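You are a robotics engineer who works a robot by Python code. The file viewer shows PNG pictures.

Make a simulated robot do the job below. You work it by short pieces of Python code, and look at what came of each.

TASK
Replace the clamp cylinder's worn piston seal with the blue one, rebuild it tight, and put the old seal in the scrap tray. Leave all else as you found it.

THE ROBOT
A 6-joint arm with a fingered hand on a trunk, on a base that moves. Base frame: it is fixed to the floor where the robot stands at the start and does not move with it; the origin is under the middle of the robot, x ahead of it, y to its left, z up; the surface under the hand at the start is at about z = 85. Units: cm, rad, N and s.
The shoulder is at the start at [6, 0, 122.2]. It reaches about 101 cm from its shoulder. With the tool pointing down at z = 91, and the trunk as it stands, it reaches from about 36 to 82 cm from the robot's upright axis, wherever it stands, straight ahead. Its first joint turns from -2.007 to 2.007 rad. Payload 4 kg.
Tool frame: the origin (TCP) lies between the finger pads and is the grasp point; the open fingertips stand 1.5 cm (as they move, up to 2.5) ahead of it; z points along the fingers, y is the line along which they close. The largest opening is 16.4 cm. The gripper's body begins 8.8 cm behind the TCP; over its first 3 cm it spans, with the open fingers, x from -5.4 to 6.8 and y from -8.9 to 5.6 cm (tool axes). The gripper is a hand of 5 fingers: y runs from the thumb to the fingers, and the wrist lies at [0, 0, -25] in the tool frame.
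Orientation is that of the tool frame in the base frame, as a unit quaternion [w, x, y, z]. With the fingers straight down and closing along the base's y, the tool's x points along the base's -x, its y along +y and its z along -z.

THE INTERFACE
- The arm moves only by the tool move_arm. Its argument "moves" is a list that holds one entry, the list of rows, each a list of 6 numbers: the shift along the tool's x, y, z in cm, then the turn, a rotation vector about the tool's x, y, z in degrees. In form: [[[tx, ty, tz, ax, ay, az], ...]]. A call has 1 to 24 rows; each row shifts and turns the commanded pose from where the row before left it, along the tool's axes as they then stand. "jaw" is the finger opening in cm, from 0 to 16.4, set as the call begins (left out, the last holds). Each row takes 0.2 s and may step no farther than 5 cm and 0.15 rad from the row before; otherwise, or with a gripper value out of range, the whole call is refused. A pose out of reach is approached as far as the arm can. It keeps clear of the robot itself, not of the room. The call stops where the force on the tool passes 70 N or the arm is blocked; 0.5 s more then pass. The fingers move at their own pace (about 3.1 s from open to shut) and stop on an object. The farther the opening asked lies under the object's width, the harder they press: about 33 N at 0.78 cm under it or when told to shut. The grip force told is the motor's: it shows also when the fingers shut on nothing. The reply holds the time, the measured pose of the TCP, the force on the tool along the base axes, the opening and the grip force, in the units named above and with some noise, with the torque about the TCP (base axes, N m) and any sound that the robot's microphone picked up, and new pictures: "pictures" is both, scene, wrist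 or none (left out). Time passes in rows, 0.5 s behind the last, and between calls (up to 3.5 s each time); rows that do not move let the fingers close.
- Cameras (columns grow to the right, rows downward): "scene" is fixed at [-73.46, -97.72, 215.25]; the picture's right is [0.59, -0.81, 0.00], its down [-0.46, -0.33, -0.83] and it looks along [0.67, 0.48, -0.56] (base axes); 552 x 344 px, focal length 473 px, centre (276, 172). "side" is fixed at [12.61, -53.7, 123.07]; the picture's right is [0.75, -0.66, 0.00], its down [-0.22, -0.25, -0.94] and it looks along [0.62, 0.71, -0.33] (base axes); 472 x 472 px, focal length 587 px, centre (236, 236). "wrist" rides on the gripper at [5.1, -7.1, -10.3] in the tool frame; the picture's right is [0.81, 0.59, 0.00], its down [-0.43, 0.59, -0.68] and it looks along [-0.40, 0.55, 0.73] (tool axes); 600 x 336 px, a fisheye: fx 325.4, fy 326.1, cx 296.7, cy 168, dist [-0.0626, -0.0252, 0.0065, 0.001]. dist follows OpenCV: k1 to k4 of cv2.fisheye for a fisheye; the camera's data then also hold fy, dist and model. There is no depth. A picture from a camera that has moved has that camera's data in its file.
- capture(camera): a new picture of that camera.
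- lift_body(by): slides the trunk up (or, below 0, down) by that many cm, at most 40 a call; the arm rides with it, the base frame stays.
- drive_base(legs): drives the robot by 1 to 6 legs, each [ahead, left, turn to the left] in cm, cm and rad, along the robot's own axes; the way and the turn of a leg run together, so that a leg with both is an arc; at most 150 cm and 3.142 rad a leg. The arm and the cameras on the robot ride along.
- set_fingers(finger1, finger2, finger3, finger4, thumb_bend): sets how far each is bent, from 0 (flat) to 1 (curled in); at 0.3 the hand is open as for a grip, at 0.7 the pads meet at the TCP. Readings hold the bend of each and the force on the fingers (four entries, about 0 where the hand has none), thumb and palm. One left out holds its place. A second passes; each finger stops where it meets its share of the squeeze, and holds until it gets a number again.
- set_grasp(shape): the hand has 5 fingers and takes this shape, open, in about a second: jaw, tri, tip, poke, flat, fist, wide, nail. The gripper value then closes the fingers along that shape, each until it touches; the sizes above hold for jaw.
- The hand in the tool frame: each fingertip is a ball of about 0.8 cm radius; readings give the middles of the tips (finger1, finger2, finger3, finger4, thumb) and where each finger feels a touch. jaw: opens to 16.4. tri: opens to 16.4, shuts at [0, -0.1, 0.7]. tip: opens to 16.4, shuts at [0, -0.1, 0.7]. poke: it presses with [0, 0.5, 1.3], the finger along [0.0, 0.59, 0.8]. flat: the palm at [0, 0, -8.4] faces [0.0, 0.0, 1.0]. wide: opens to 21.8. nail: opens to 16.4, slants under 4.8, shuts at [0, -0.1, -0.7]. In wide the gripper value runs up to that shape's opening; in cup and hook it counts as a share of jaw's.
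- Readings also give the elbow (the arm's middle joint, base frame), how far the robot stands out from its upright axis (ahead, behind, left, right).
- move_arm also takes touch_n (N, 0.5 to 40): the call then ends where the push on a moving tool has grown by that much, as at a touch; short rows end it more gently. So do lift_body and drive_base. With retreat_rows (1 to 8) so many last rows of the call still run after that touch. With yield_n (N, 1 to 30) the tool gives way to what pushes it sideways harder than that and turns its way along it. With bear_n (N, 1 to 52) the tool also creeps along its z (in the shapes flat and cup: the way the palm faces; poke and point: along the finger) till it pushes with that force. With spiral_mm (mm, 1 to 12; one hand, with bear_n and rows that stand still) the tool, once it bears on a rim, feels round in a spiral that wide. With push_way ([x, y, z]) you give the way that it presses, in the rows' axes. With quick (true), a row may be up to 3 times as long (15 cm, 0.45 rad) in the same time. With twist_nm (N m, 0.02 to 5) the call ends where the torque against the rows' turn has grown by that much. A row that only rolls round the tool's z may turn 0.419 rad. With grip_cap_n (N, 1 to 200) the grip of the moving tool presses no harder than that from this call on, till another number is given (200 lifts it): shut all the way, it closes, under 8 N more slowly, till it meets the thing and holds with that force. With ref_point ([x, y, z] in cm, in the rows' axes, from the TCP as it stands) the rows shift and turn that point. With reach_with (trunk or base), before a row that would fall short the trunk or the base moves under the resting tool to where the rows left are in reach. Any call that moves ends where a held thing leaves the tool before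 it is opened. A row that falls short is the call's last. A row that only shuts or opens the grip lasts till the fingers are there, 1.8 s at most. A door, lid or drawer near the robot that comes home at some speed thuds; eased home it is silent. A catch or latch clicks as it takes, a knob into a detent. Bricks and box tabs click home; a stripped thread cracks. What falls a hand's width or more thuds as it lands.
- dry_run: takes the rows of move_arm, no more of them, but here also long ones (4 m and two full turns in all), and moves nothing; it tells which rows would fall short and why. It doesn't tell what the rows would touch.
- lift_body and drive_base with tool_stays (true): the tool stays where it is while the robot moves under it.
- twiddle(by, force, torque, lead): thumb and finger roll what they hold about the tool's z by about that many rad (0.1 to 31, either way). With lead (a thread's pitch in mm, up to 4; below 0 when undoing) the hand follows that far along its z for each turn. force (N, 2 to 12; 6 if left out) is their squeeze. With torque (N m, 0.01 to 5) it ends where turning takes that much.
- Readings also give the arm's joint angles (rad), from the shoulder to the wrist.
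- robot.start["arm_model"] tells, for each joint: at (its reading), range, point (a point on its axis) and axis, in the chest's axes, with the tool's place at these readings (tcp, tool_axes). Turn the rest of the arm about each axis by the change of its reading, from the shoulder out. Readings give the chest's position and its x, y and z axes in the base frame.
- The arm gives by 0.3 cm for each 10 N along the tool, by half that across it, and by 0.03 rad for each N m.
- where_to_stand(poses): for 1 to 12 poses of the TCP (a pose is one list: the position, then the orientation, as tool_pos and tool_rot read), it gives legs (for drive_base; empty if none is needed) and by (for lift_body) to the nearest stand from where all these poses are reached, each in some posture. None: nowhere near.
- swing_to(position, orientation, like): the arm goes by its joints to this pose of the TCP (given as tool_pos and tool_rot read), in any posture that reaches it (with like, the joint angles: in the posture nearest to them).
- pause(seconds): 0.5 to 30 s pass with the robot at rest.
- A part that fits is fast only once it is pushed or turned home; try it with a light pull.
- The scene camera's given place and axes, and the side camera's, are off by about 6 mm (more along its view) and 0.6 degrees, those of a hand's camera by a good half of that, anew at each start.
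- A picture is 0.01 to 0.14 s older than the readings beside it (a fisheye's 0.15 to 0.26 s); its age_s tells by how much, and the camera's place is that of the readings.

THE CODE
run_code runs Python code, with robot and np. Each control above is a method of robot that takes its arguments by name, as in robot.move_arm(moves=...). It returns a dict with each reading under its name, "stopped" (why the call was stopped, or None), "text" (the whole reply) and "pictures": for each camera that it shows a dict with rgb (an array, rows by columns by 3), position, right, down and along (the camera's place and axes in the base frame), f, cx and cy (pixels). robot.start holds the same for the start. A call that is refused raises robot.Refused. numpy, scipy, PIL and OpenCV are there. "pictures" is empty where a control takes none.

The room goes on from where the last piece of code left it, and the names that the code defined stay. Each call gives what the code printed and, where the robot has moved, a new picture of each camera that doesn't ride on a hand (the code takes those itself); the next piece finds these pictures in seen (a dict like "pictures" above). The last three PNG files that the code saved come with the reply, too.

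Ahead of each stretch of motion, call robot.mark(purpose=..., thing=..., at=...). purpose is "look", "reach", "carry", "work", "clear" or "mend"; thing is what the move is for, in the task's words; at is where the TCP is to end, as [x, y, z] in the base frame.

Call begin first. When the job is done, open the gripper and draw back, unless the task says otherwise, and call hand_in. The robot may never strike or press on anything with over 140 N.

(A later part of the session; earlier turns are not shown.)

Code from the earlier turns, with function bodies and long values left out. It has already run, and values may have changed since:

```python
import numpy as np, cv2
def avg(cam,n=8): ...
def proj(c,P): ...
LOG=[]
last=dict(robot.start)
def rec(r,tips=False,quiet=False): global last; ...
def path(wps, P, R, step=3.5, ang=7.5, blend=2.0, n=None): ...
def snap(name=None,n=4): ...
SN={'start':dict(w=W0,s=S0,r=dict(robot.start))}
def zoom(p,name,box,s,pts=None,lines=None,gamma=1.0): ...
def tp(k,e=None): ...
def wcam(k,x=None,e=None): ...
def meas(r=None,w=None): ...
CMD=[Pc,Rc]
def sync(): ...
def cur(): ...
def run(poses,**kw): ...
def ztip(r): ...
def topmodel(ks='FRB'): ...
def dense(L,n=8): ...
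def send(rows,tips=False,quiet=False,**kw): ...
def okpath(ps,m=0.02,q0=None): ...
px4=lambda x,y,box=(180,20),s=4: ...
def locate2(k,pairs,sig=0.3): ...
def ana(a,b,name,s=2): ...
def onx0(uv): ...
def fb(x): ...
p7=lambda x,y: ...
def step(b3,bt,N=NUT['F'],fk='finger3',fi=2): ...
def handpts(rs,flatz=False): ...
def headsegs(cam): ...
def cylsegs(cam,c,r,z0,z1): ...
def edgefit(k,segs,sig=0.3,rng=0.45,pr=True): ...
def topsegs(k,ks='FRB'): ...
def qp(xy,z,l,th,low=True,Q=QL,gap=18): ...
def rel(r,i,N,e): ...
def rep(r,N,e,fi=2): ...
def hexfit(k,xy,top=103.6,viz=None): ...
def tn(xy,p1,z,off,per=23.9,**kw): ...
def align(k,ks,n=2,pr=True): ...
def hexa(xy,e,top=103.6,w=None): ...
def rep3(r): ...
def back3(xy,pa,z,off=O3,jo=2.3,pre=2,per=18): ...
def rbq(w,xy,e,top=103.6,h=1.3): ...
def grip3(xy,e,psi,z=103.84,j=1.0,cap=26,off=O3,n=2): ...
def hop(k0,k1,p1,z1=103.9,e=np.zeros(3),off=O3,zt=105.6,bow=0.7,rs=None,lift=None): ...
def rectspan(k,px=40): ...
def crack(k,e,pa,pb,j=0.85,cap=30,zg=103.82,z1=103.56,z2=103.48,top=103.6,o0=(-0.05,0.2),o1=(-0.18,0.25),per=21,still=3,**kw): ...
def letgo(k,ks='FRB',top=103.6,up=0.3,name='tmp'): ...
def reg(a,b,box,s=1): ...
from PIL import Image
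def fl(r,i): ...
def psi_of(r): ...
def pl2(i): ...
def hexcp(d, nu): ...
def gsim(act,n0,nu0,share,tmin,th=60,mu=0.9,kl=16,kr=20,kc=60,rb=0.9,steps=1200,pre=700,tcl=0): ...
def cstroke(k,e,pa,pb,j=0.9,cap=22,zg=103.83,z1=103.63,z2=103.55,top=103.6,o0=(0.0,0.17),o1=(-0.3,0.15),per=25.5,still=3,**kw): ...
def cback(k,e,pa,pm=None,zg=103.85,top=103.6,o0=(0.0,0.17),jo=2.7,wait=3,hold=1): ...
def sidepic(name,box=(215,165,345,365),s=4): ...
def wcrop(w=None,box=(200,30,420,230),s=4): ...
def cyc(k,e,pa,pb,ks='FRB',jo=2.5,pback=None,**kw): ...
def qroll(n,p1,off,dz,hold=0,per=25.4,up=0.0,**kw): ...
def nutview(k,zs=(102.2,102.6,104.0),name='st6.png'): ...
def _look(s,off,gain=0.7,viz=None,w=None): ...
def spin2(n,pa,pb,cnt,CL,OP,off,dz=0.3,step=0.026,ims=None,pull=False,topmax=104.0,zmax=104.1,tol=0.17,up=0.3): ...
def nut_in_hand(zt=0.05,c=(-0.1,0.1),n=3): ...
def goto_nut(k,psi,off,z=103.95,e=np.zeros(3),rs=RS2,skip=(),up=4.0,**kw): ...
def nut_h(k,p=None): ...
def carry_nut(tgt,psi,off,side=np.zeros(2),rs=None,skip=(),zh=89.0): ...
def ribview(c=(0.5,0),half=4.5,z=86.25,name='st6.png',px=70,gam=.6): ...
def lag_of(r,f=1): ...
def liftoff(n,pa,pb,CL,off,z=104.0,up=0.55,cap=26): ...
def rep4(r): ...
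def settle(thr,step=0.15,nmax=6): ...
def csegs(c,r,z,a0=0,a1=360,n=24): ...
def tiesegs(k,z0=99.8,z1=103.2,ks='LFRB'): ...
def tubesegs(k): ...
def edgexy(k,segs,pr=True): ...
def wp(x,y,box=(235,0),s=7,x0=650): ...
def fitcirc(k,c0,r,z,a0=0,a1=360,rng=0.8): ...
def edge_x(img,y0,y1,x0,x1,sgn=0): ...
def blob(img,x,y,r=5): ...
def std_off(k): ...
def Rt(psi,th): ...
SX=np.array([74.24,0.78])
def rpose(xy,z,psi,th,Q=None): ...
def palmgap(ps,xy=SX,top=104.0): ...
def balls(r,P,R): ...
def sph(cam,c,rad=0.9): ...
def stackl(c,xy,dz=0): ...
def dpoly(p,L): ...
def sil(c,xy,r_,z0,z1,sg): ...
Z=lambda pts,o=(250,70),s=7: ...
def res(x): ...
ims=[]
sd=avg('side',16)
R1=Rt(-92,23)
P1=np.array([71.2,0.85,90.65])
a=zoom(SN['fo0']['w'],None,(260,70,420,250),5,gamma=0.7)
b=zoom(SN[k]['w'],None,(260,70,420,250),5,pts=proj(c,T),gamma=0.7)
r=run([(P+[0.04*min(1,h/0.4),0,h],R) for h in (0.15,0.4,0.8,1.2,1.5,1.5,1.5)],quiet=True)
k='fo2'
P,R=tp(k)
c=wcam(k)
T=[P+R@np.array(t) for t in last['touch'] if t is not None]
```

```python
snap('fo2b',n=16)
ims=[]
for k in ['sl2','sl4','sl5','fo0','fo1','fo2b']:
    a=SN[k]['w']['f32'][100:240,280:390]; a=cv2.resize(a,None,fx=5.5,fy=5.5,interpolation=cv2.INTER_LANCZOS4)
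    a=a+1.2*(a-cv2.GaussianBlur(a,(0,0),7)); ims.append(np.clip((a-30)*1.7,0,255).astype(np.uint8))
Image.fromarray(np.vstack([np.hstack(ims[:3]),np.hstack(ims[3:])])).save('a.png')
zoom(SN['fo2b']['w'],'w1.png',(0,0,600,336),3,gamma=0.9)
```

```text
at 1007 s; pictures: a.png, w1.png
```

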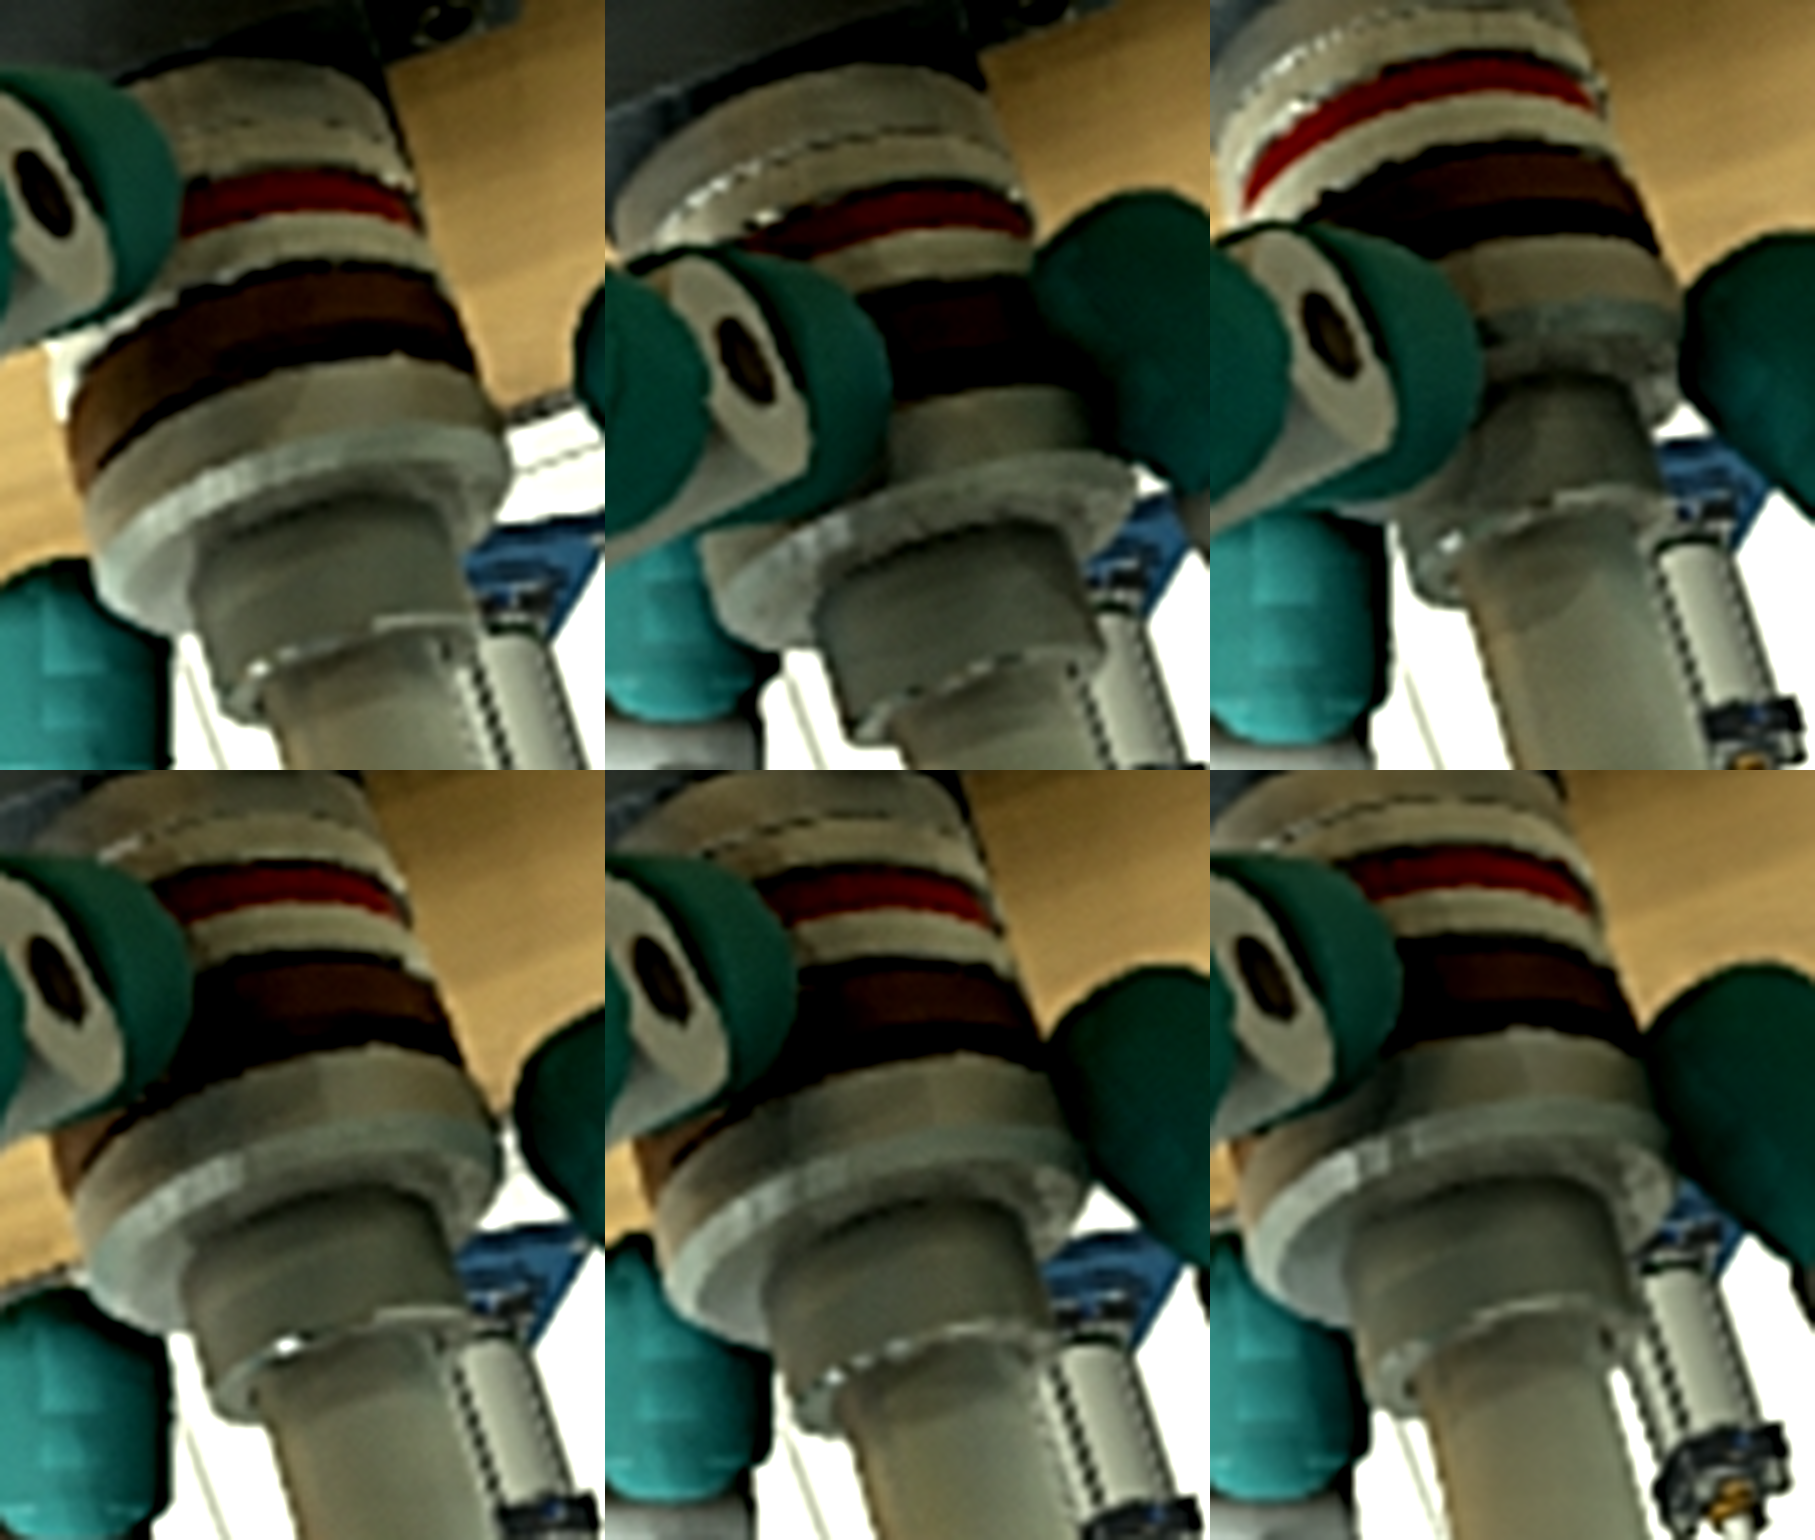

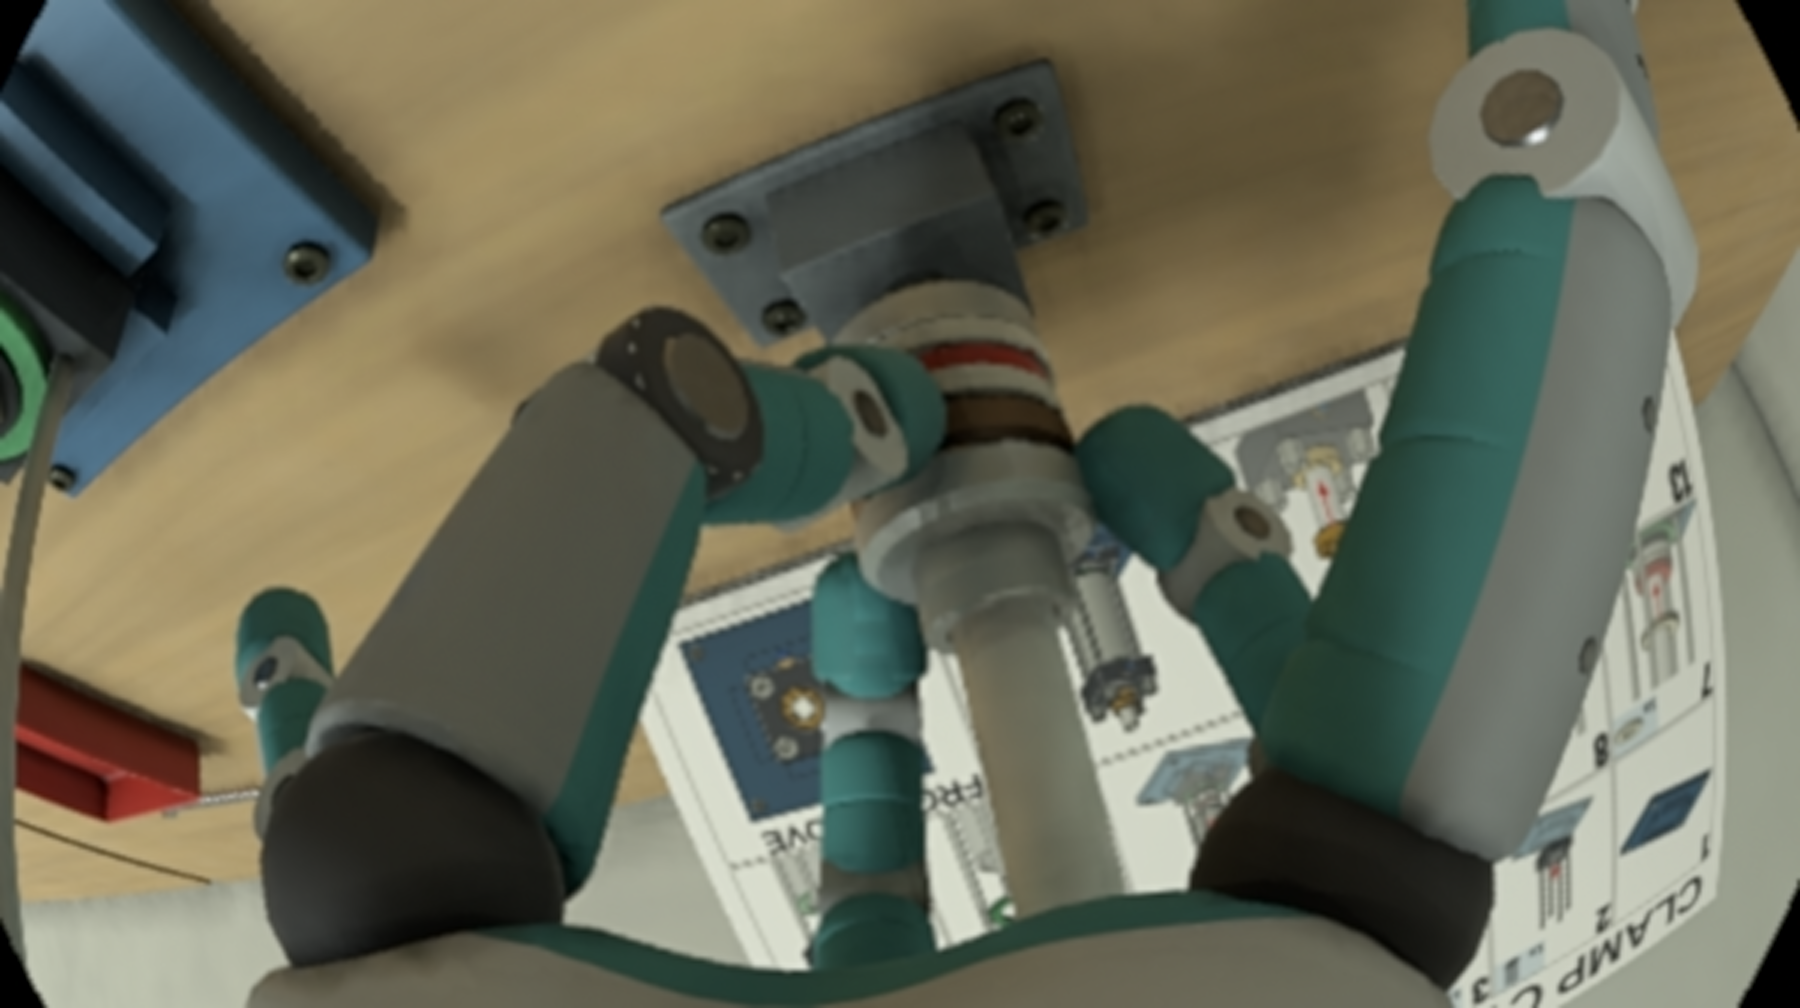

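```python
robot.mark(purpose='work',thing='piston follower',at=[float(x) for x in CMD[0]])
r=rec(robot.set_fingers(thumb_bend=.72),quiet=True); rep4(r)
P,R=cur()
r=run([(P+[0,0.15,0],R)]*6,quiet=True); rep4(r); print(r['touch'])
snap('fo3',n=6); k='fo3'
zoom(SN[k]['w'],'w0.png',(250,50,420,250),5,gamma=0.7)
zoom(SN[k]['s'],'s0.png',(260,160,360,320),6,gamma=0.8)
```

```text
t 1007.6 P [71.38, 0.82, 91.95] w 10.24 F [0.0, -0.2, -0.4] mF [0.09, 0.22, -1.04] M [0.03, -0.02, 0.0] ff [0.0, 0.0, 0.0, 0.0, 0.0] tips [[2.39, 3.26, 0.72], [-2.51, 3.38, 0.79], [0.02, -0.39, 0.51]]  
t 1008.9 P [71.44, 0.89, 91.85] w 10.24 F [0.3, 0.3, 1.1] mF [-0.26, 0.09, 0.38] M [0.01, 0.01, 0.01] ff [0.0, 0.1, 0.0, 0.0, 0.0] tips [[2.39, 3.26, 0.72], [-2.51, 3.38, 0.79], [0.03, -0.4, 0.41]]  
Traceback (most recent call last):
  File "code252", line 4, in <module>
    r=run([(P+[0,0.15,0],R)]*6,quiet=True); rep4(r); print(r['touch'])
                                                           ~^^^^^^^^^
KeyError: 'touch'
at 1009 s; pictures: scene, side
```

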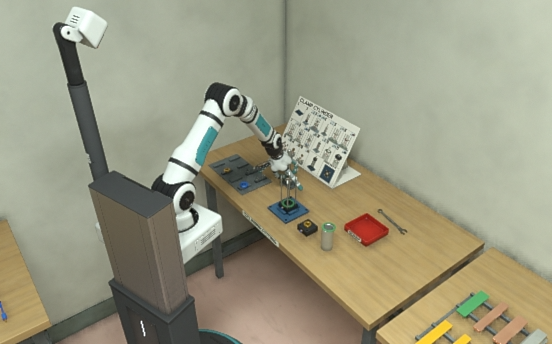

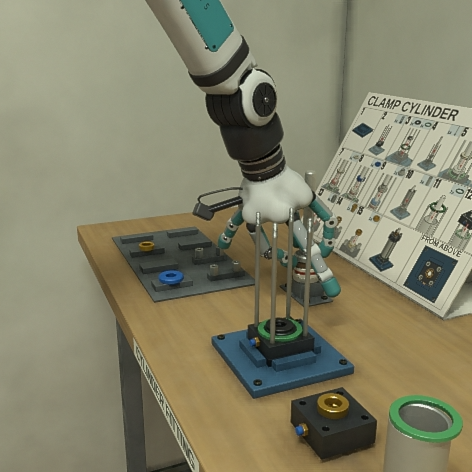

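```python
print(LOG[-2]['text'])
snap('fo3',n=6); k='fo3'
zoom(SN[k]['w'],'w0.png',(250,50,420,250),5,gamma=0.7)
zoom(SN[k]['s'],'s0.png',(260,160,360,320),6,gamma=0.8)
```

```text
time_s: 1007.6
tool_pos: [71.38, 0.82, 91.95]
tool_rot: [0.144, 0.705, 0.681, 0.137]
force: [0.0, -0.2, -0.4]
mean force: [0.09, 0.22, -1.04]
moment: [0.03, -0.02, 0.0]
grip_width: 10.24
grasp_force: 0.1
shape: fingers
bend: [0.0, 0.54, 0.54, 0.0, 0.71]
finger forces: [0.0, 0.0, 0.0, 0.0, 0.0, 0.0]
fingertips: [[11.21, -3.6, -1.1], [2.39, 3.26, 0.72], [-2.51, 3.38, 0.79], [-11.17, -3.51, -1.15], [0.02, -0.39, 0.51]]
joint angles: [-0.019, 0.778, 0.0, 1.7, -0.089, 0.262, 0.136]
elbow: [33.38, 0.41, 144.55]
trunk travel left (down, up): [-75.0, 24.0]
robot x, y, heading: [0.28, -0.12, 0.001]
stands out: [76.7, 30.8, 30.8, 30.8]
chest position: [0.24, 0.22, 122.25]
chest axes: [[1.0, 0.0, -0.002], [0.0, 1.0, -0.0009], [0.002, 0.0009, 1.0]]
at 1009 s; pictures: w0.png, s0.png
```

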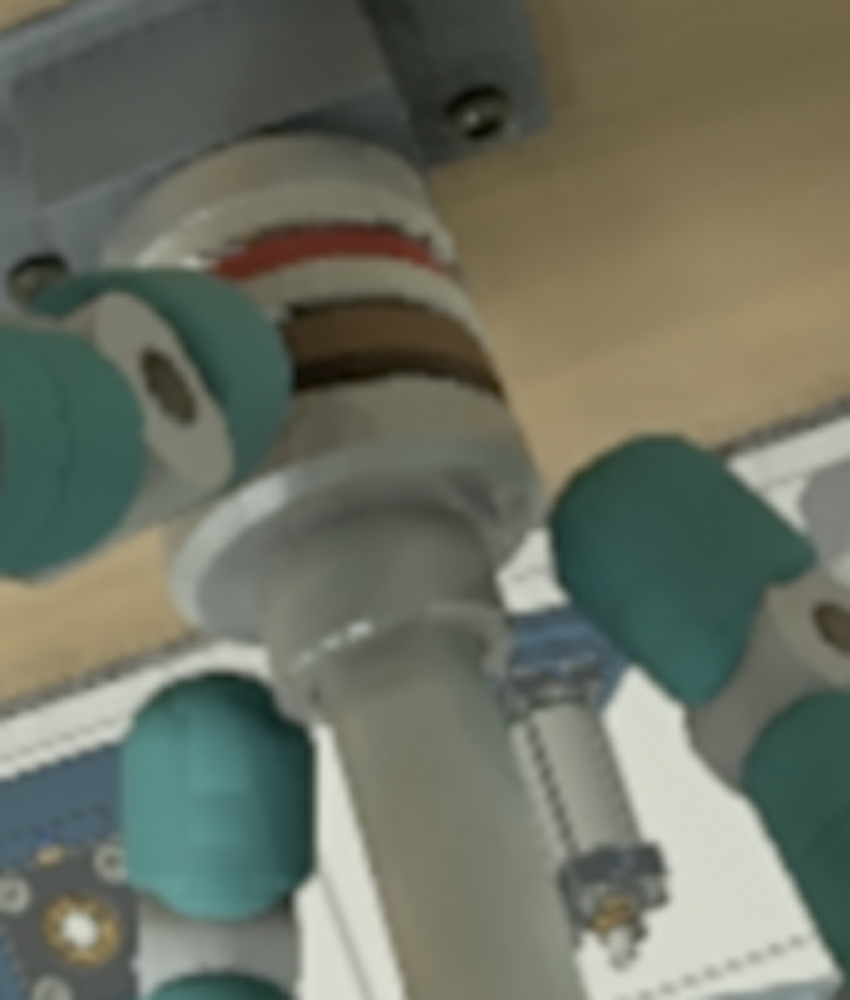

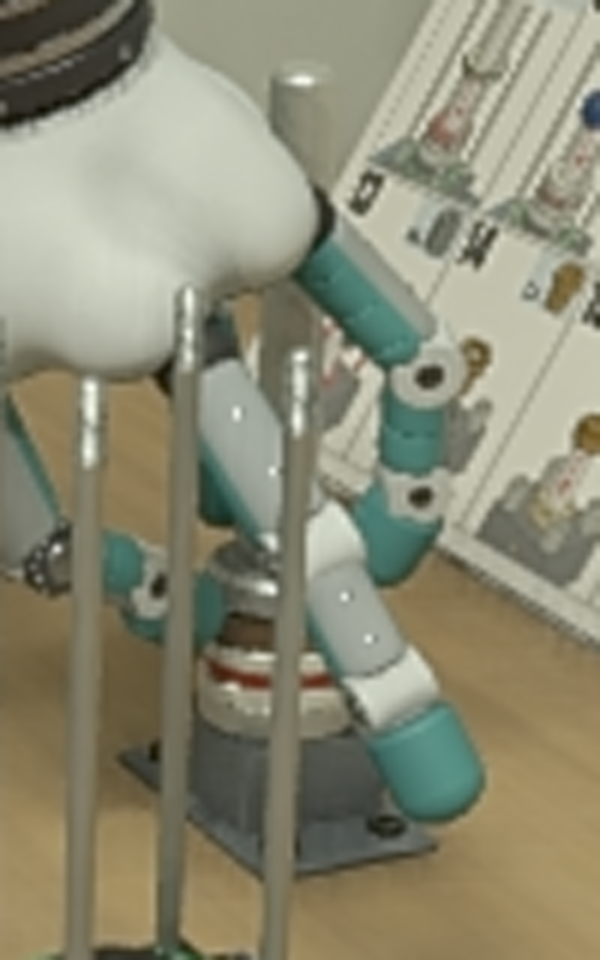

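```python
w=avg('wrist',24)
a=zoom(w,None,(500,130,600,280),7,gamma=1.3)[::-1,::-1]
b=zoom(SN['std3']['w'],None,(490,90,590,240),7,gamma=1.3)[::-1,::-1]
Image.fromarray(np.hstack([a,b])).save('a.png')
a=zoom(SN['rod5']['w'],None,(490,40,600,190),7,gamma=1.3)[::-1,::-1]
b=zoom(SN['rod3']['w'],None,(490,120,600,270),7,gamma=1.3)[::-1,::-1]
Image.fromarray(np.hstack([a,b])).save('b.png')
for i,r in enumerate(LOG):
    if r['time_s']>860: print(i,r['time_s'],r['tool_pos'],r['force'],r.get('mean force'),[r['finger forces'][j] for j in (1,2,4)],r['stopped'] or '',{k:v for k,v in r.items() if 'sound' in k or 'hear' in k} or '')
print([(r['time_s'],v) for r in LOG for k,v in r.items() if 'sound' in k or 'hear' in k])
```

```text
104.22] [0.1, -0.1, -0.3] None [0.0, 0.0, 0.0]  
587 868.6 [60.86, -8.2, 104.32] [1.5, -1.8, 0.3] [-0.01, -1.56, 0.42] [6.0, 0.1, 4.1]  
588 870.0 [60.86, -8.65, 104.47] [-0.6, 2.6, 1.3] None [4.7, 0.0, 5.8]  
589 870.9 [60.8, -8.58, 104.38] [1.2, 0.5, 0.0] [-0.23, 0.91, 0.3] [0.0, 0.0, 0.1]  
590 872.3 [60.78, -8.1, 104.36] [-0.2, -0.3, 0.9] None [0.0, 0.0, 0.0]  
591 873.5 [60.82, -8.13, 104.35] [2.2, -1.6, 0.6] [0.62, -0.7, 0.81] [6.2, 0.0, 6.3]  
592 875.0 [60.71, -8.76, 104.39] [-1.2, 2.1, 0.3] None [4.6, 0.0, 6.3]  
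593 876.1 [60.76, -8.82, 104.41] [0.8, -0.7, 0.1] [-0.05, 0.44, -0.11] [0.1, 0.0, 0.0]  
594 877.6 [60.64, -7.98, 104.46] [-0.2, 0.3, -0.2] None [0.1, 0.1, 0.0]  
595 878.7 [60.56, -8.15, 104.31] [-0.1, -2.9, 0.3] [-0.17, -1.41, -0.06] [5.9, 0.0, 3.9]  
596 880.1 [60.81, -8.74, 104.38] [2.1, 0.4, 0.4] None [5.7, 0.1, 3.5]  
597 881.1 [60.69, -8.68, 104.4] [0.4, 0.2, -0.7] [0.47, -0.33, 0.02] [0.1, 0.0, 0.0]  
598 882.6 [60.68, -7.91, 104.42] [-0.4, 0.3, -0.5] None [0.1, 0.0, 0.0]  
599 883.7 [60.85, -8.15, 104.4] [-0.4, -2.1, 1.0] [-0.1, -1.44, 0.6] [5.6, 0.0, 4.1]  
600 885.2 [60.86, -8.77, 104.54] [3.2, 0.8, 0.7] None [5.4, 0.0, 3.9]  
601 886.2 [60.65, -8.72, 104.46] [-0.4, 0.1, -0.5] [0.39, 0.33, 0.21] [0.0, 0.0, 0.1]  
602 887.6 [60.72, -8.01, 104.5] [0.4, 0.2, 0.8] None [0.0, 0.0, 0.0]  
603 888.7 [60.74, -8.22, 104.34] [0.1, -1.4, -0.2] [-0.28, -1.26, 0.35] [6.0, 0.0, 5.0]  
604 890.2 [60.82, -8.76, 104.31] [1.8, 2.8, 1.4] None [6.5, 0.0, 5.2]  
605 891.5 [60.79, -8.9, 104.4] [-0.2, 0.1, 0.0] [0.55, 0.4, 0.23] [0.1, 0.1, 0.1]  
606 892.9 [60.74, -8.05, 104.51] [-0.6, 0.4, 1.3] None [0.0, 0.1, 0.0]  
607 894.2 [60.76, -8.04, 104.52] [0.4, -0.2, 1.0] [0.42, -0.65, 0.96] [5.6, 0.0, 6.1]  
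608 896.3 [60.75, -8.71, 104.37] [0.6, -0.8, 0.9] None [6.0, 0.1, 5.8]  
609 897.3 [60.88, -8.69, 104.29] [-0.3, -0.4, 0.7] [-0.06, -0.08, 0.52] [0.0, 0.1, 0.0]  
610 898.8 [60.69, -7.85, 104.27] [-0.2, 0.7, -0.2] None [0.1, 0.0, 0.1]  
611 899.4 [60.64, -8.12, 104.46] [0.7, 0.0, -0.1] None [0.1, 0.1, 0.0]  
612 900.4 [60.64, -8.1, 104.45] [0.6, 0.0, 1.0] [0.48, -0.12, 0.52] [6.9, 0.0, 7.0]  
613 901.9 [60.76, -8.79, 104.33] [-0.4, 1.1, -0.4] None [5.4, 0.0, 6.1]  
614 903.1 [60.84, -8.82, 104.29] [0.4, 0.4, 0.1] [0.02, 0.05, 0.13] [0.0, 0.1, 0.1]  
615 904.4 [60.72, -8.13, 104.07] [-0.8, -0.6, 0.4] None [0.1, 0.0, 0.0]  
616 905.6 [60.77, -8.17, 104.07] [1.2, -1.6, -0.5] [0.27, -1.6, 0.07] [8.3, 0.0, 7.1]  
617 907.2 [60.81, -8.66, 104.66] [-0.2, 0.8, -0.1] [0.26, 0.7, -0.27] [7.5, 0.1, 8.0]  
618 911.4 [73.16, 19.74, 89.0] [-0.7, 0.3, -0.3] None [7.5, 0.0, 7.5]  
619 912.6 [73.11, 19.5, 87.73] [0.8, 0.4, 2.5] None [8.4, 0.1, 8.1]  
620 914.2 [73.13, 19.37, 87.74] [0.2, -0.2, -0.3] [0.0, -0.05, 0.46] [0.0, 0.0, 0.0]  
621 918.2 [58.3, -9.44, 106.05] [0.1, 0.2, -0.7] None [0.1, 0.1, 0.0]  
622 919.3 [58.44, -9.45, 101.86] [-0.2, 0.3, -0.4] None [0.0, 0.0, 0.1]  
623 921.2 [58.45, -9.46, 101.82] [0.3, 1.0, 0.6] [0.29, 0.36, -0.1] [8.7, 9.7, 18.1]  
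624 922.7 [58.54, -9.54, 102.87] [0.0, 0.8, -2.8] [0.02, -0.1, -2.74] [9.5, 10.3, 19.4]  
625 926.2 [58.4, -9.65, 110.33] [-0.9, 0.2, -2.5] None [10.0, 10.6, 20.6]  
626 930.2 [51.83, -23.16, 88.88] [-0.1, -0.4, -2.3] None [10.2, 10.4, 20.7]  
627 932.2 [51.87, -23.17, 87.74] [-0.2, -0.4, -3.0] None [9.9, 11.1, 21.0] stopped in row 8: the force on the tool changed by as much as was asked; the commanded pose now lies on the row's line, as far along as the tool got 
628 932.6 [51.91, -23.16, 87.7] [0.0, 2.0, 1.5] None [10.3, 11.5, 20.9]  
629 934.7 [51.85, -23.2, 87.83] [0.3, -0.4, -0.4] [-0.1, 0.07, 0.92] [0.0, 0.0, 0.1]  
630 938.3 [57.92, -9.23, 105.41] [-0.6, 0.7, -0.1] None [0.1, 0.0, 0.1]  
631 939.9 [57.89, -9.42, 98.14] [1.3, 0.2, 0.0] None [0.0, 0.0, 0.0]  
632 941.6 [57.96, -9.28, 98.56] [0.1, -0.4, 0.1] [0.53, -0.67, 0.33] [6.1, 8.4, 11.5]  
633 942.9 [57.98, -9.28, 99.47] [-0.9, -0.3, -1.5] [0.68, -0.35, -1.35] [6.0, 8.4, 11.6]  
634 946.0 [57.81, -9.21, 106.12] [-0.6, -0.3, -1.5] None [6.7, 7.9, 12.3]  
635 952.0 [48.13, -33.41, 103.94] [-0.1, 0.2, -1.2] None [6.4, 7.9, 12.1]  
636 953.5 [48.0, -34.48, 95.19] [0.1, -0.9, -0.6] None [5.9, 7.8, 11.4]  
637 954.3 [47.83, -34.44, 94.69] [0.4, 0.0, -0.6] None [6.4, 7.9, 12.2]  
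638 954.9 [47.83, -34.55, 94.55] [-0.2, 0.0, -1.5] None [6.0, 8.2, 11.8]  
639 955.6 [47.79, -34.5, 94.39] [-0.6, -0.2, -1.7] None [6.2, 8.5, 12.1]  
640 956.1 [47.91, -34.68, 94.45] [-0.6, 0.5, -0.4] None [6.3, 8.6, 12.4]  
641 956.8 [47.91, -34.32, 94.31] [0.3, -0.3, 1.6] None [6.7, 9.6, 13.0]  
642 959.5 [47.92, -34.3, 94.34] [0.6, -0.4, -0.7] [-0.01, 0.08, -0.08] [0.0, 0.2, 0.0]  
643 960.6 [48.67, -32.82, 101.06] [-0.2, 0.0, -0.2] None [0.1, 0.0, 0.1]  
644 963.9 [58.34, -9.75, 108.76] [-0.9, 0.8, -0.3] None [0.0, 0.0, 0.0]  
645 964.7 [57.98, -9.87, 105.62] [0.9, 1.0, 0.2] None [0.0, 0.0, 0.1]  
646 966.2 [58.01, -9.72, 105.56] [0.6, -0.1, -0.1] [0.36, 0.04, 0.07] [8.3, 7.3, 12.3]  
647 967.4 [57.95, -9.71, 106.86] [-0.3, -0.6, -3.9] [0.22, 0.14, -3.47] [8.0, 7.0, 12.0]  
648 968.9 [58.07, -9.86, 110.47] [0.2, -0.2, -3.3] None [8.1, 6.9, 12.1]  
649 971.4 [57.83, -9.83, 123.68] [-0.6, -0.2, -3.2] None [8.3, 7.0, 12.2]  
650 975.4 [74.13, 0.83, 106.25] [-0.3, 0.9, -3.4] [0.25, 0.28, -3.78] [8.6, 6.8, 12.4]  
651 977.5 [74.22, 0.49, 105.34] [0.0, 0.7, -1.5] None [9.6, 6.4, 13.3] stopped in row 8: the force on the tool changed by as much as was asked; the commanded pose now lies on the row's line, as far along as the tool got 
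652 978.6 [74.07, 0.72, 105.69] [-0.2, -0.3, -3.9] [0.39, 0.07, -3.1] [8.8, 6.2, 12.4]  
653 979.2 [74.08, 0.49, 105.55] [-0.2, 1.1, -3.5] [0.02, -0.19, -3.8] [8.8, 6.2, 12.3]  
654 979.7 [74.04, 0.58, 105.53] [-0.1, 0.0, -3.1] None [8.7, 6.2, 12.3]  
655 980.2 [74.04, 0.57, 105.55] [-0.4, -0.3, -2.4] [0.04, 0.15, -3.43] [8.8, 6.3, 12.2]  
656 980.8 [74.04, 0.57, 105.55] [-1.2, 0.2, -3.6] [-0.23, -0.17, -3.41] [8.7, 6.3, 12.3]  
657 981.5 [74.04, 0.57, 105.55] [-0.5, -0.3, -3.1] [0.12, 0.12, -3.62] [8.6, 6.2, 12.3]  
658 982.5 [74.04, 0.57, 105.55] [0.1, 0.0, -4.0] [0.35, -0.05, -3.52] [8.7, 6.3, 12.3]  
659 984.4 [74.24, 0.64, 105.54] [0.0, 0.0, -3.3] [-0.01, 0.19, -3.65] [8.7, 6.5, 12.1]  
660 987.8 [74.23, 0.51, 103.41] [-0.2, 0.1, -1.8] None [9.2, 6.4, 12.8] stopped in row 14: the force on the tool changed by as much as was asked; the commanded pose now lies on the row's line, as far along as the tool got 
661 988.2 [74.25, 0.54, 103.39] [0.0, 0.1, -0.3] None [9.3, 6.5, 13.0]  
662 989.5 [74.23, 0.53, 103.12] [-0.5, 1.3, 0.4] [0.25, -0.01, -0.2] [0.0, 0.0, 0.1]  
663 990.0 [74.24, 0.53, 103.12] [-0.5, 0.7, 0.0] [-0.25, -0.06, 0.06] [0.0, 0.1, 0.1]  
664 991.8 [70.9, 0.81, 96.64] [0.9, 0.8, 0.4] None [0.0, 0.1, 0.1]  
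665 992.9 [70.92, 0.84, 96.66] [0.1, -0.5, 0.2] [0.06, -0.07, -0.31] [0.0, 0.0, 0.0]  
666 996.0 [70.9, 0.87, 89.95] [-0.6, 0.4, 1.1] None [0.0, 0.1, 0.0]  
667 997.2 [70.91, 0.83, 90.0] [0.2, -2.2, 0.6] [0.09, -0.54, 0.35] [0.9, 1.8, 0.1]  
668 997.7 [70.89, 0.86, 89.97] [-0.9, -0.4, -1.3] [0.25, -0.52, 0.29] [1.8, 1.9, 0.1]  
669 998.6 [70.92, 0.86, 90.0] [-0.1, 0.1, 0.9] [-0.29, -0.25, 0.09] [0.0, 0.0, 0.1]  
670 999.5 [71.19, 0.96, 89.66] [-0.2, 1.0, 0.0] None [0.0, 0.0, 0.6]  
671 1000.5 [71.16, 0.95, 89.66] [-1.0, 0.6, -0.4] [-1.24, -0.26, 0.33] [2.7, 2.8, 2.2]  
672 1002.0 [71.22, 0.84, 91.09] [-4.8, -0.1, 3.4] None [1.3, 0.6, 6.2] stopped in row 5: the held thing left the tool; the commanded pose is now the measured one 
673 1003.1 [71.17, 0.78, 90.76] [-0.2, -0.5, 0.4] [-1.55, 0.23, 2.08] [0.0, 0.0, 0.0]  
674 1003.8 [71.17, 0.79, 90.3] [-0.5, -0.3, 0.3] None [0.0, 0.0, 0.0]  
675 1005.0 [71.35, 0.77, 90.32] [3.3, 0.7, 1.2] [0.89, 0.2, 0.63] [5.0, 4.2, 0.0]  
676 1006.5 [71.43, 0.79, 91.9] [0.2, -0.9, -4.0] [-0.27, 0.56, -3.2] [4.4, 4.2, 0.7]  
677 1007.6 [71.38, 0.82, 91.95] [0.0, -0.2, -0.4] [0.09, 0.22, -1.04] [0.0, 0.0, 0.0]  
678 1008.9 [71.44, 0.89, 91.85] [0.3, 0.3, 1.1] [-0.26, 0.09, 0.38] [0.1, 0.0, 0.0]  
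[]
at 1009 s; pictures: a.png, b.png
```

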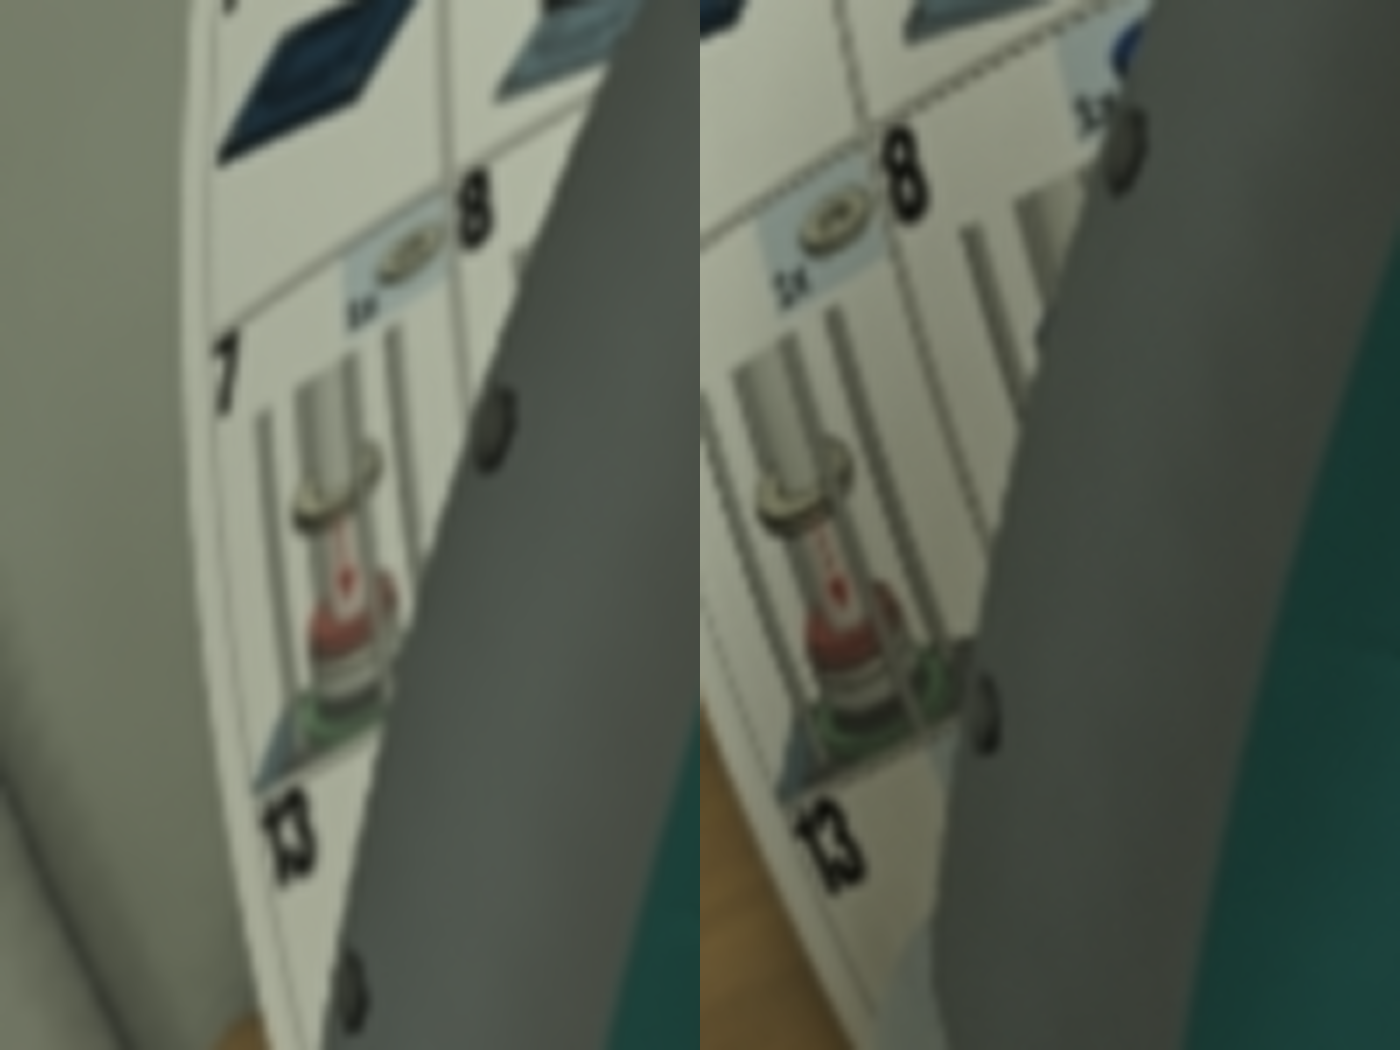

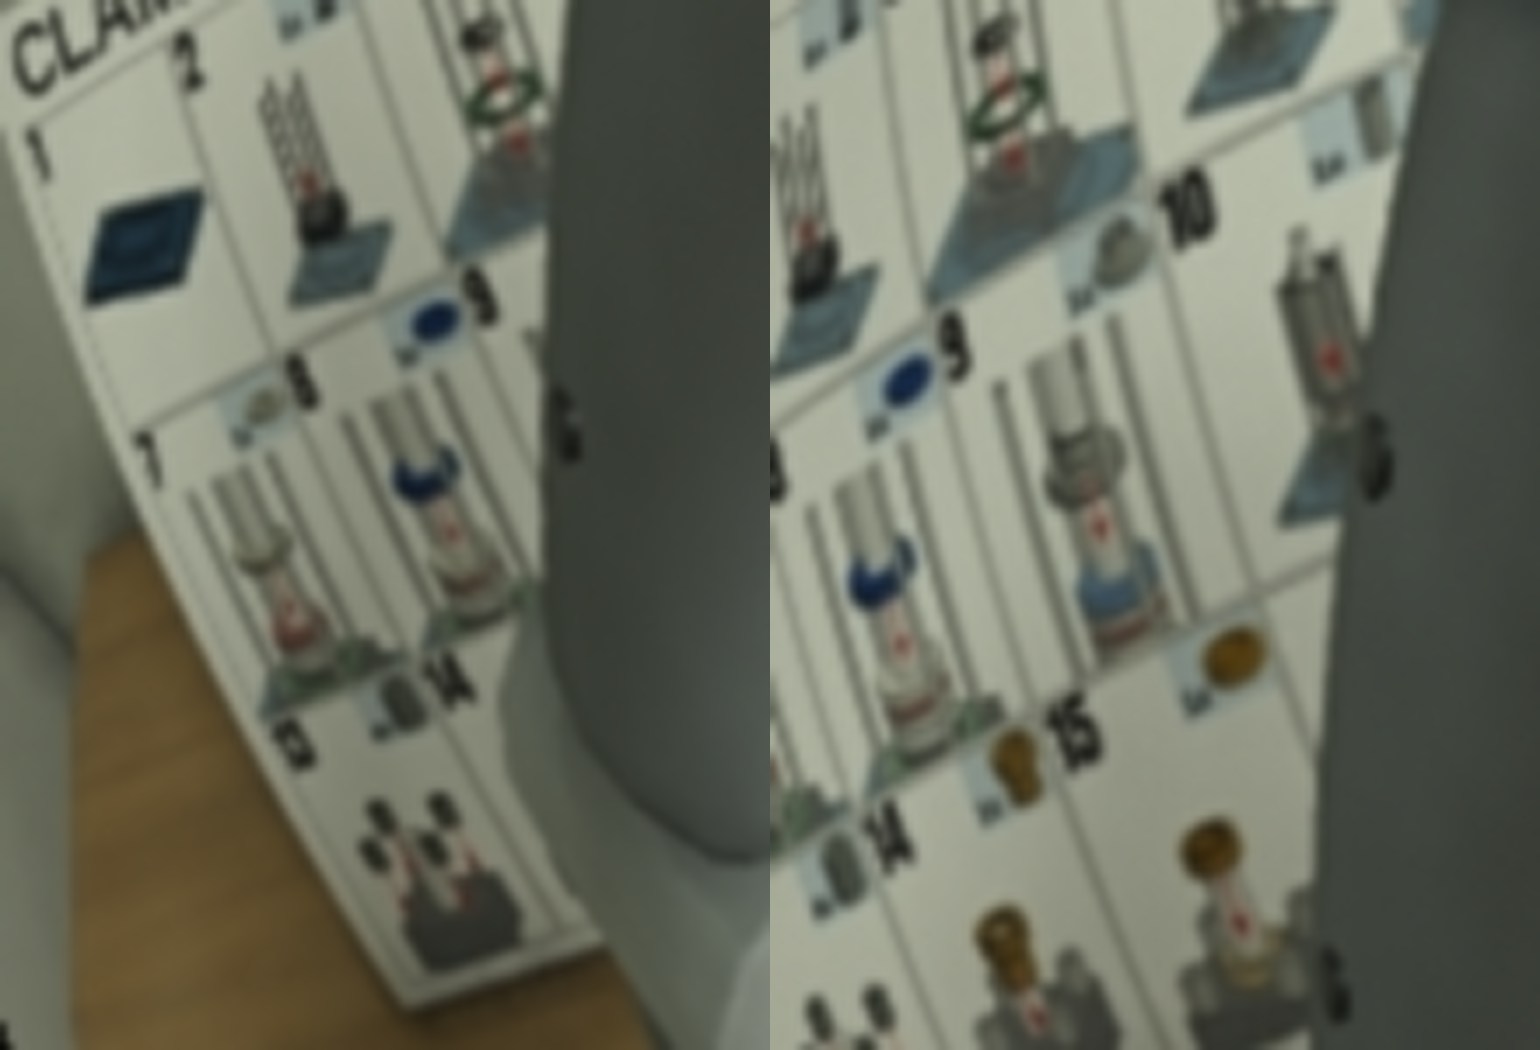

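```python
print(LOG[676]['finger forces'],LOG[675]['finger forces'])
sync(); P,R=cur(); print(P)
R1=Rt(-92,24); P1=np.array([71.55,0.83,90.58]); print(palmgap([(P1,R1)],xy=SX+[0.05,0]))
robot.mark(purpose='mend',thing='piston follower',at=[float(x) for x in P1])
r=rec(robot.set_fingers(finger2=.495,finger3=.495,thumb_bend=.72),quiet=True); rep4(r)
r=run(path([(P1,R1)],P,R,n=3),quiet=True,grip_cap_n=30); rep4(r); print(r['finger forces'],meas()[0])
snap('fo4',n=6)
r=rec(robot.set_fingers(finger2=.568,finger3=.568,thumb_bend=.79),quiet=True); rep4(r); print(r.get('touch'),r['bend'],r['grasp_force'],r['finger forces'])
snap('fo5',n=6); k='fo5'; P,R=tp(k); c=wcam(k)
T=[P+R@np.array(t) for t in last.get('touch',[]) if t is not None]; print(np.round(T,2))
a=zoom(SN['fo4']['w'],None,(260,70,420,250),5,gamma=0.7); b=zoom(SN[k]['w'],None,(260,70,420,250),5,pts=proj(c,T),gamma=0.7)
Image.fromarray(np.hstack([a,b])).save('w0.png')
```

```text
[0.0, 4.4, 4.2, 0.1, 0.7, 0.1] [0.0, 5.0, 4.2, 0.1, 0.0, 0.1]
[71.51  1.07 91.89]
0.39
t 1009.8 P [71.44, 0.89, 91.85] w 10.24 F [0.0, -0.2, -0.6] mF [-0.3, 0.05, -0.18] M [0.0, 0.0, 0.02] ff [0.0, 0.1, 0.0, 0.0, 0.0] tips [[2.91, 4.03, 0.69], [-3.0, 4.06, 0.69], [0.03, -0.4, 0.41]]  
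t 1010.7 P [71.5, 0.7, 90.63] w 10.24 F [-0.9, 0.1, 0.5] mF None M [0.0, 0.0, -0.02] ff [0.1, 0.0, 0.0, 0.0, 0.0] tips [[2.91, 4.03, 0.69], [-3.0, 4.06, 0.69], [0.03, -0.4, 0.41]]  
[0.1, 0.0, 0.0, 0.0, 0.0, 0.0] [71.48  0.82 90.67]
t 1011.9 P [71.47, 0.7, 90.72] w 10.4 F [0.0, -0.4, 3.7] mF [0.67, 0.2, 0.9] M [0.01, 0.0, 0.02] ff [0.0, 9.7, 8.8, 0.1, 7.9] tips [[2.4, 3.01, 0.64], [-2.34, 3.0, 0.7], [0.05, 0.36, -0.07]]  
[None, [1.93, 2.89, 0.69], [-1.79, 2.9, 0.55], None, [0.06, 0.82, 0.1]] [0.0, 0.55, 0.55, 0.0, 0.77] 12.7 [0.0, 9.7, 8.8, 0.1, 7.9, 0.0]
[[74.44  2.63 91.31]
 [74.25 -1.09 91.45]
 [72.24  0.84 91.02]]
at 1012 s; pictures: scene, side, w0.png
```

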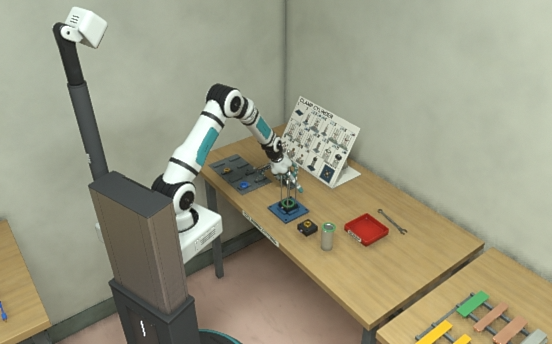

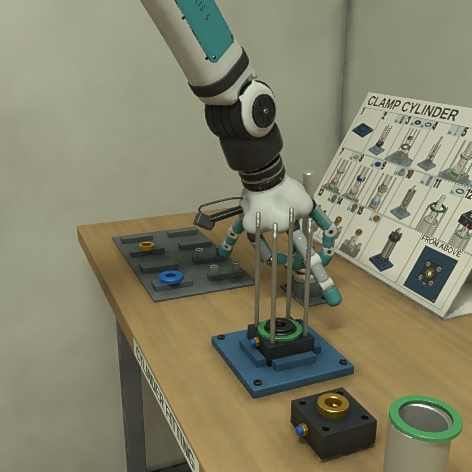

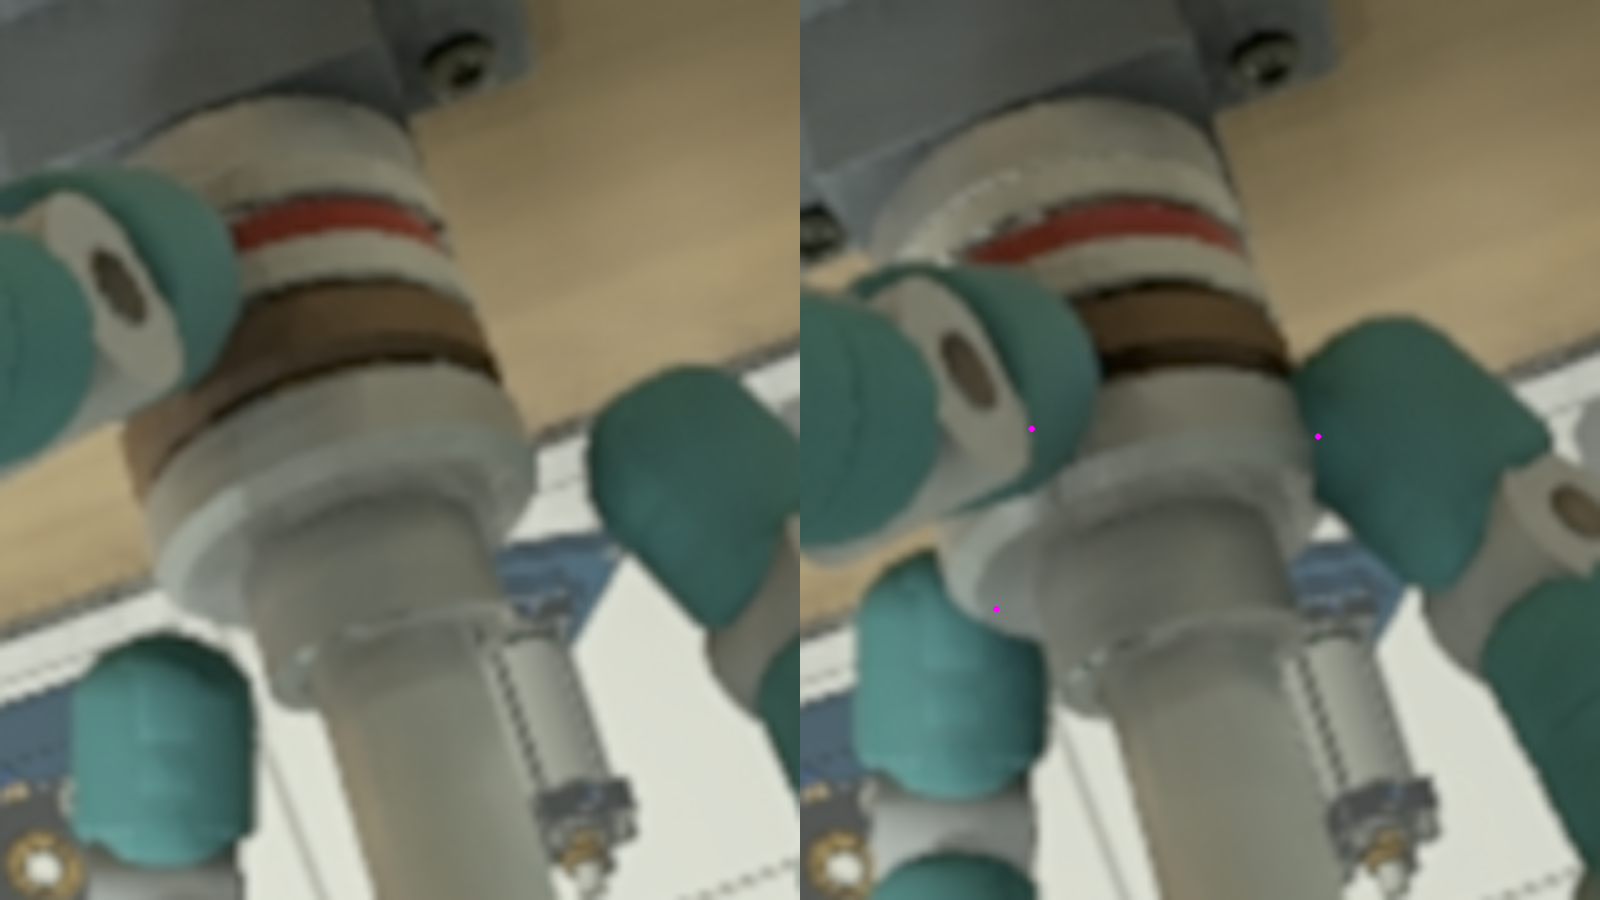

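```python
P,R=cur()
robot.mark(purpose='work',thing='piston follower',at=[float(x) for x in P+[0,0,0.8]])
r=run([(P+[0,0,h],R) for h in (0.15,0.4,0.65,0.8,0.8,0.8,0.8)],quiet=True); rep4(r); print(r.get('touch'),r['finger forces'])
snap('fo6',n=6); k='fo6'
zoom(SN[k]['w'],'w0.png',(250,50,420,250),5,gamma=0.7)
zoom(SN[k]['s'],'s0.png',(260,160,360,320),6,gamma=0.8)
```

```text
t 1013.5 P [71.47, 0.6, 91.15] w 10.4 F [-0.9, -0.3, -3.5] mF [-0.28, 0.4, -3.3] M [-0.02, 0.11, -0.04] ff [0.0, 9.5, 8.8, 0.0, 7.5] tips [[2.4, 3.01, 0.64], [-2.35, 2.83, 0.7], [-0.01, 0.19, 0.12]]  
[None, [1.93, 2.94, 0.7], [-1.82, 2.72, 0.55], None, [0.12, 0.59, 0.23]] [0.0, 9.5, 8.8, 0.0, 7.5, 0.4]
at 1014 s; pictures: scene, side, w0.png, s0.png
```

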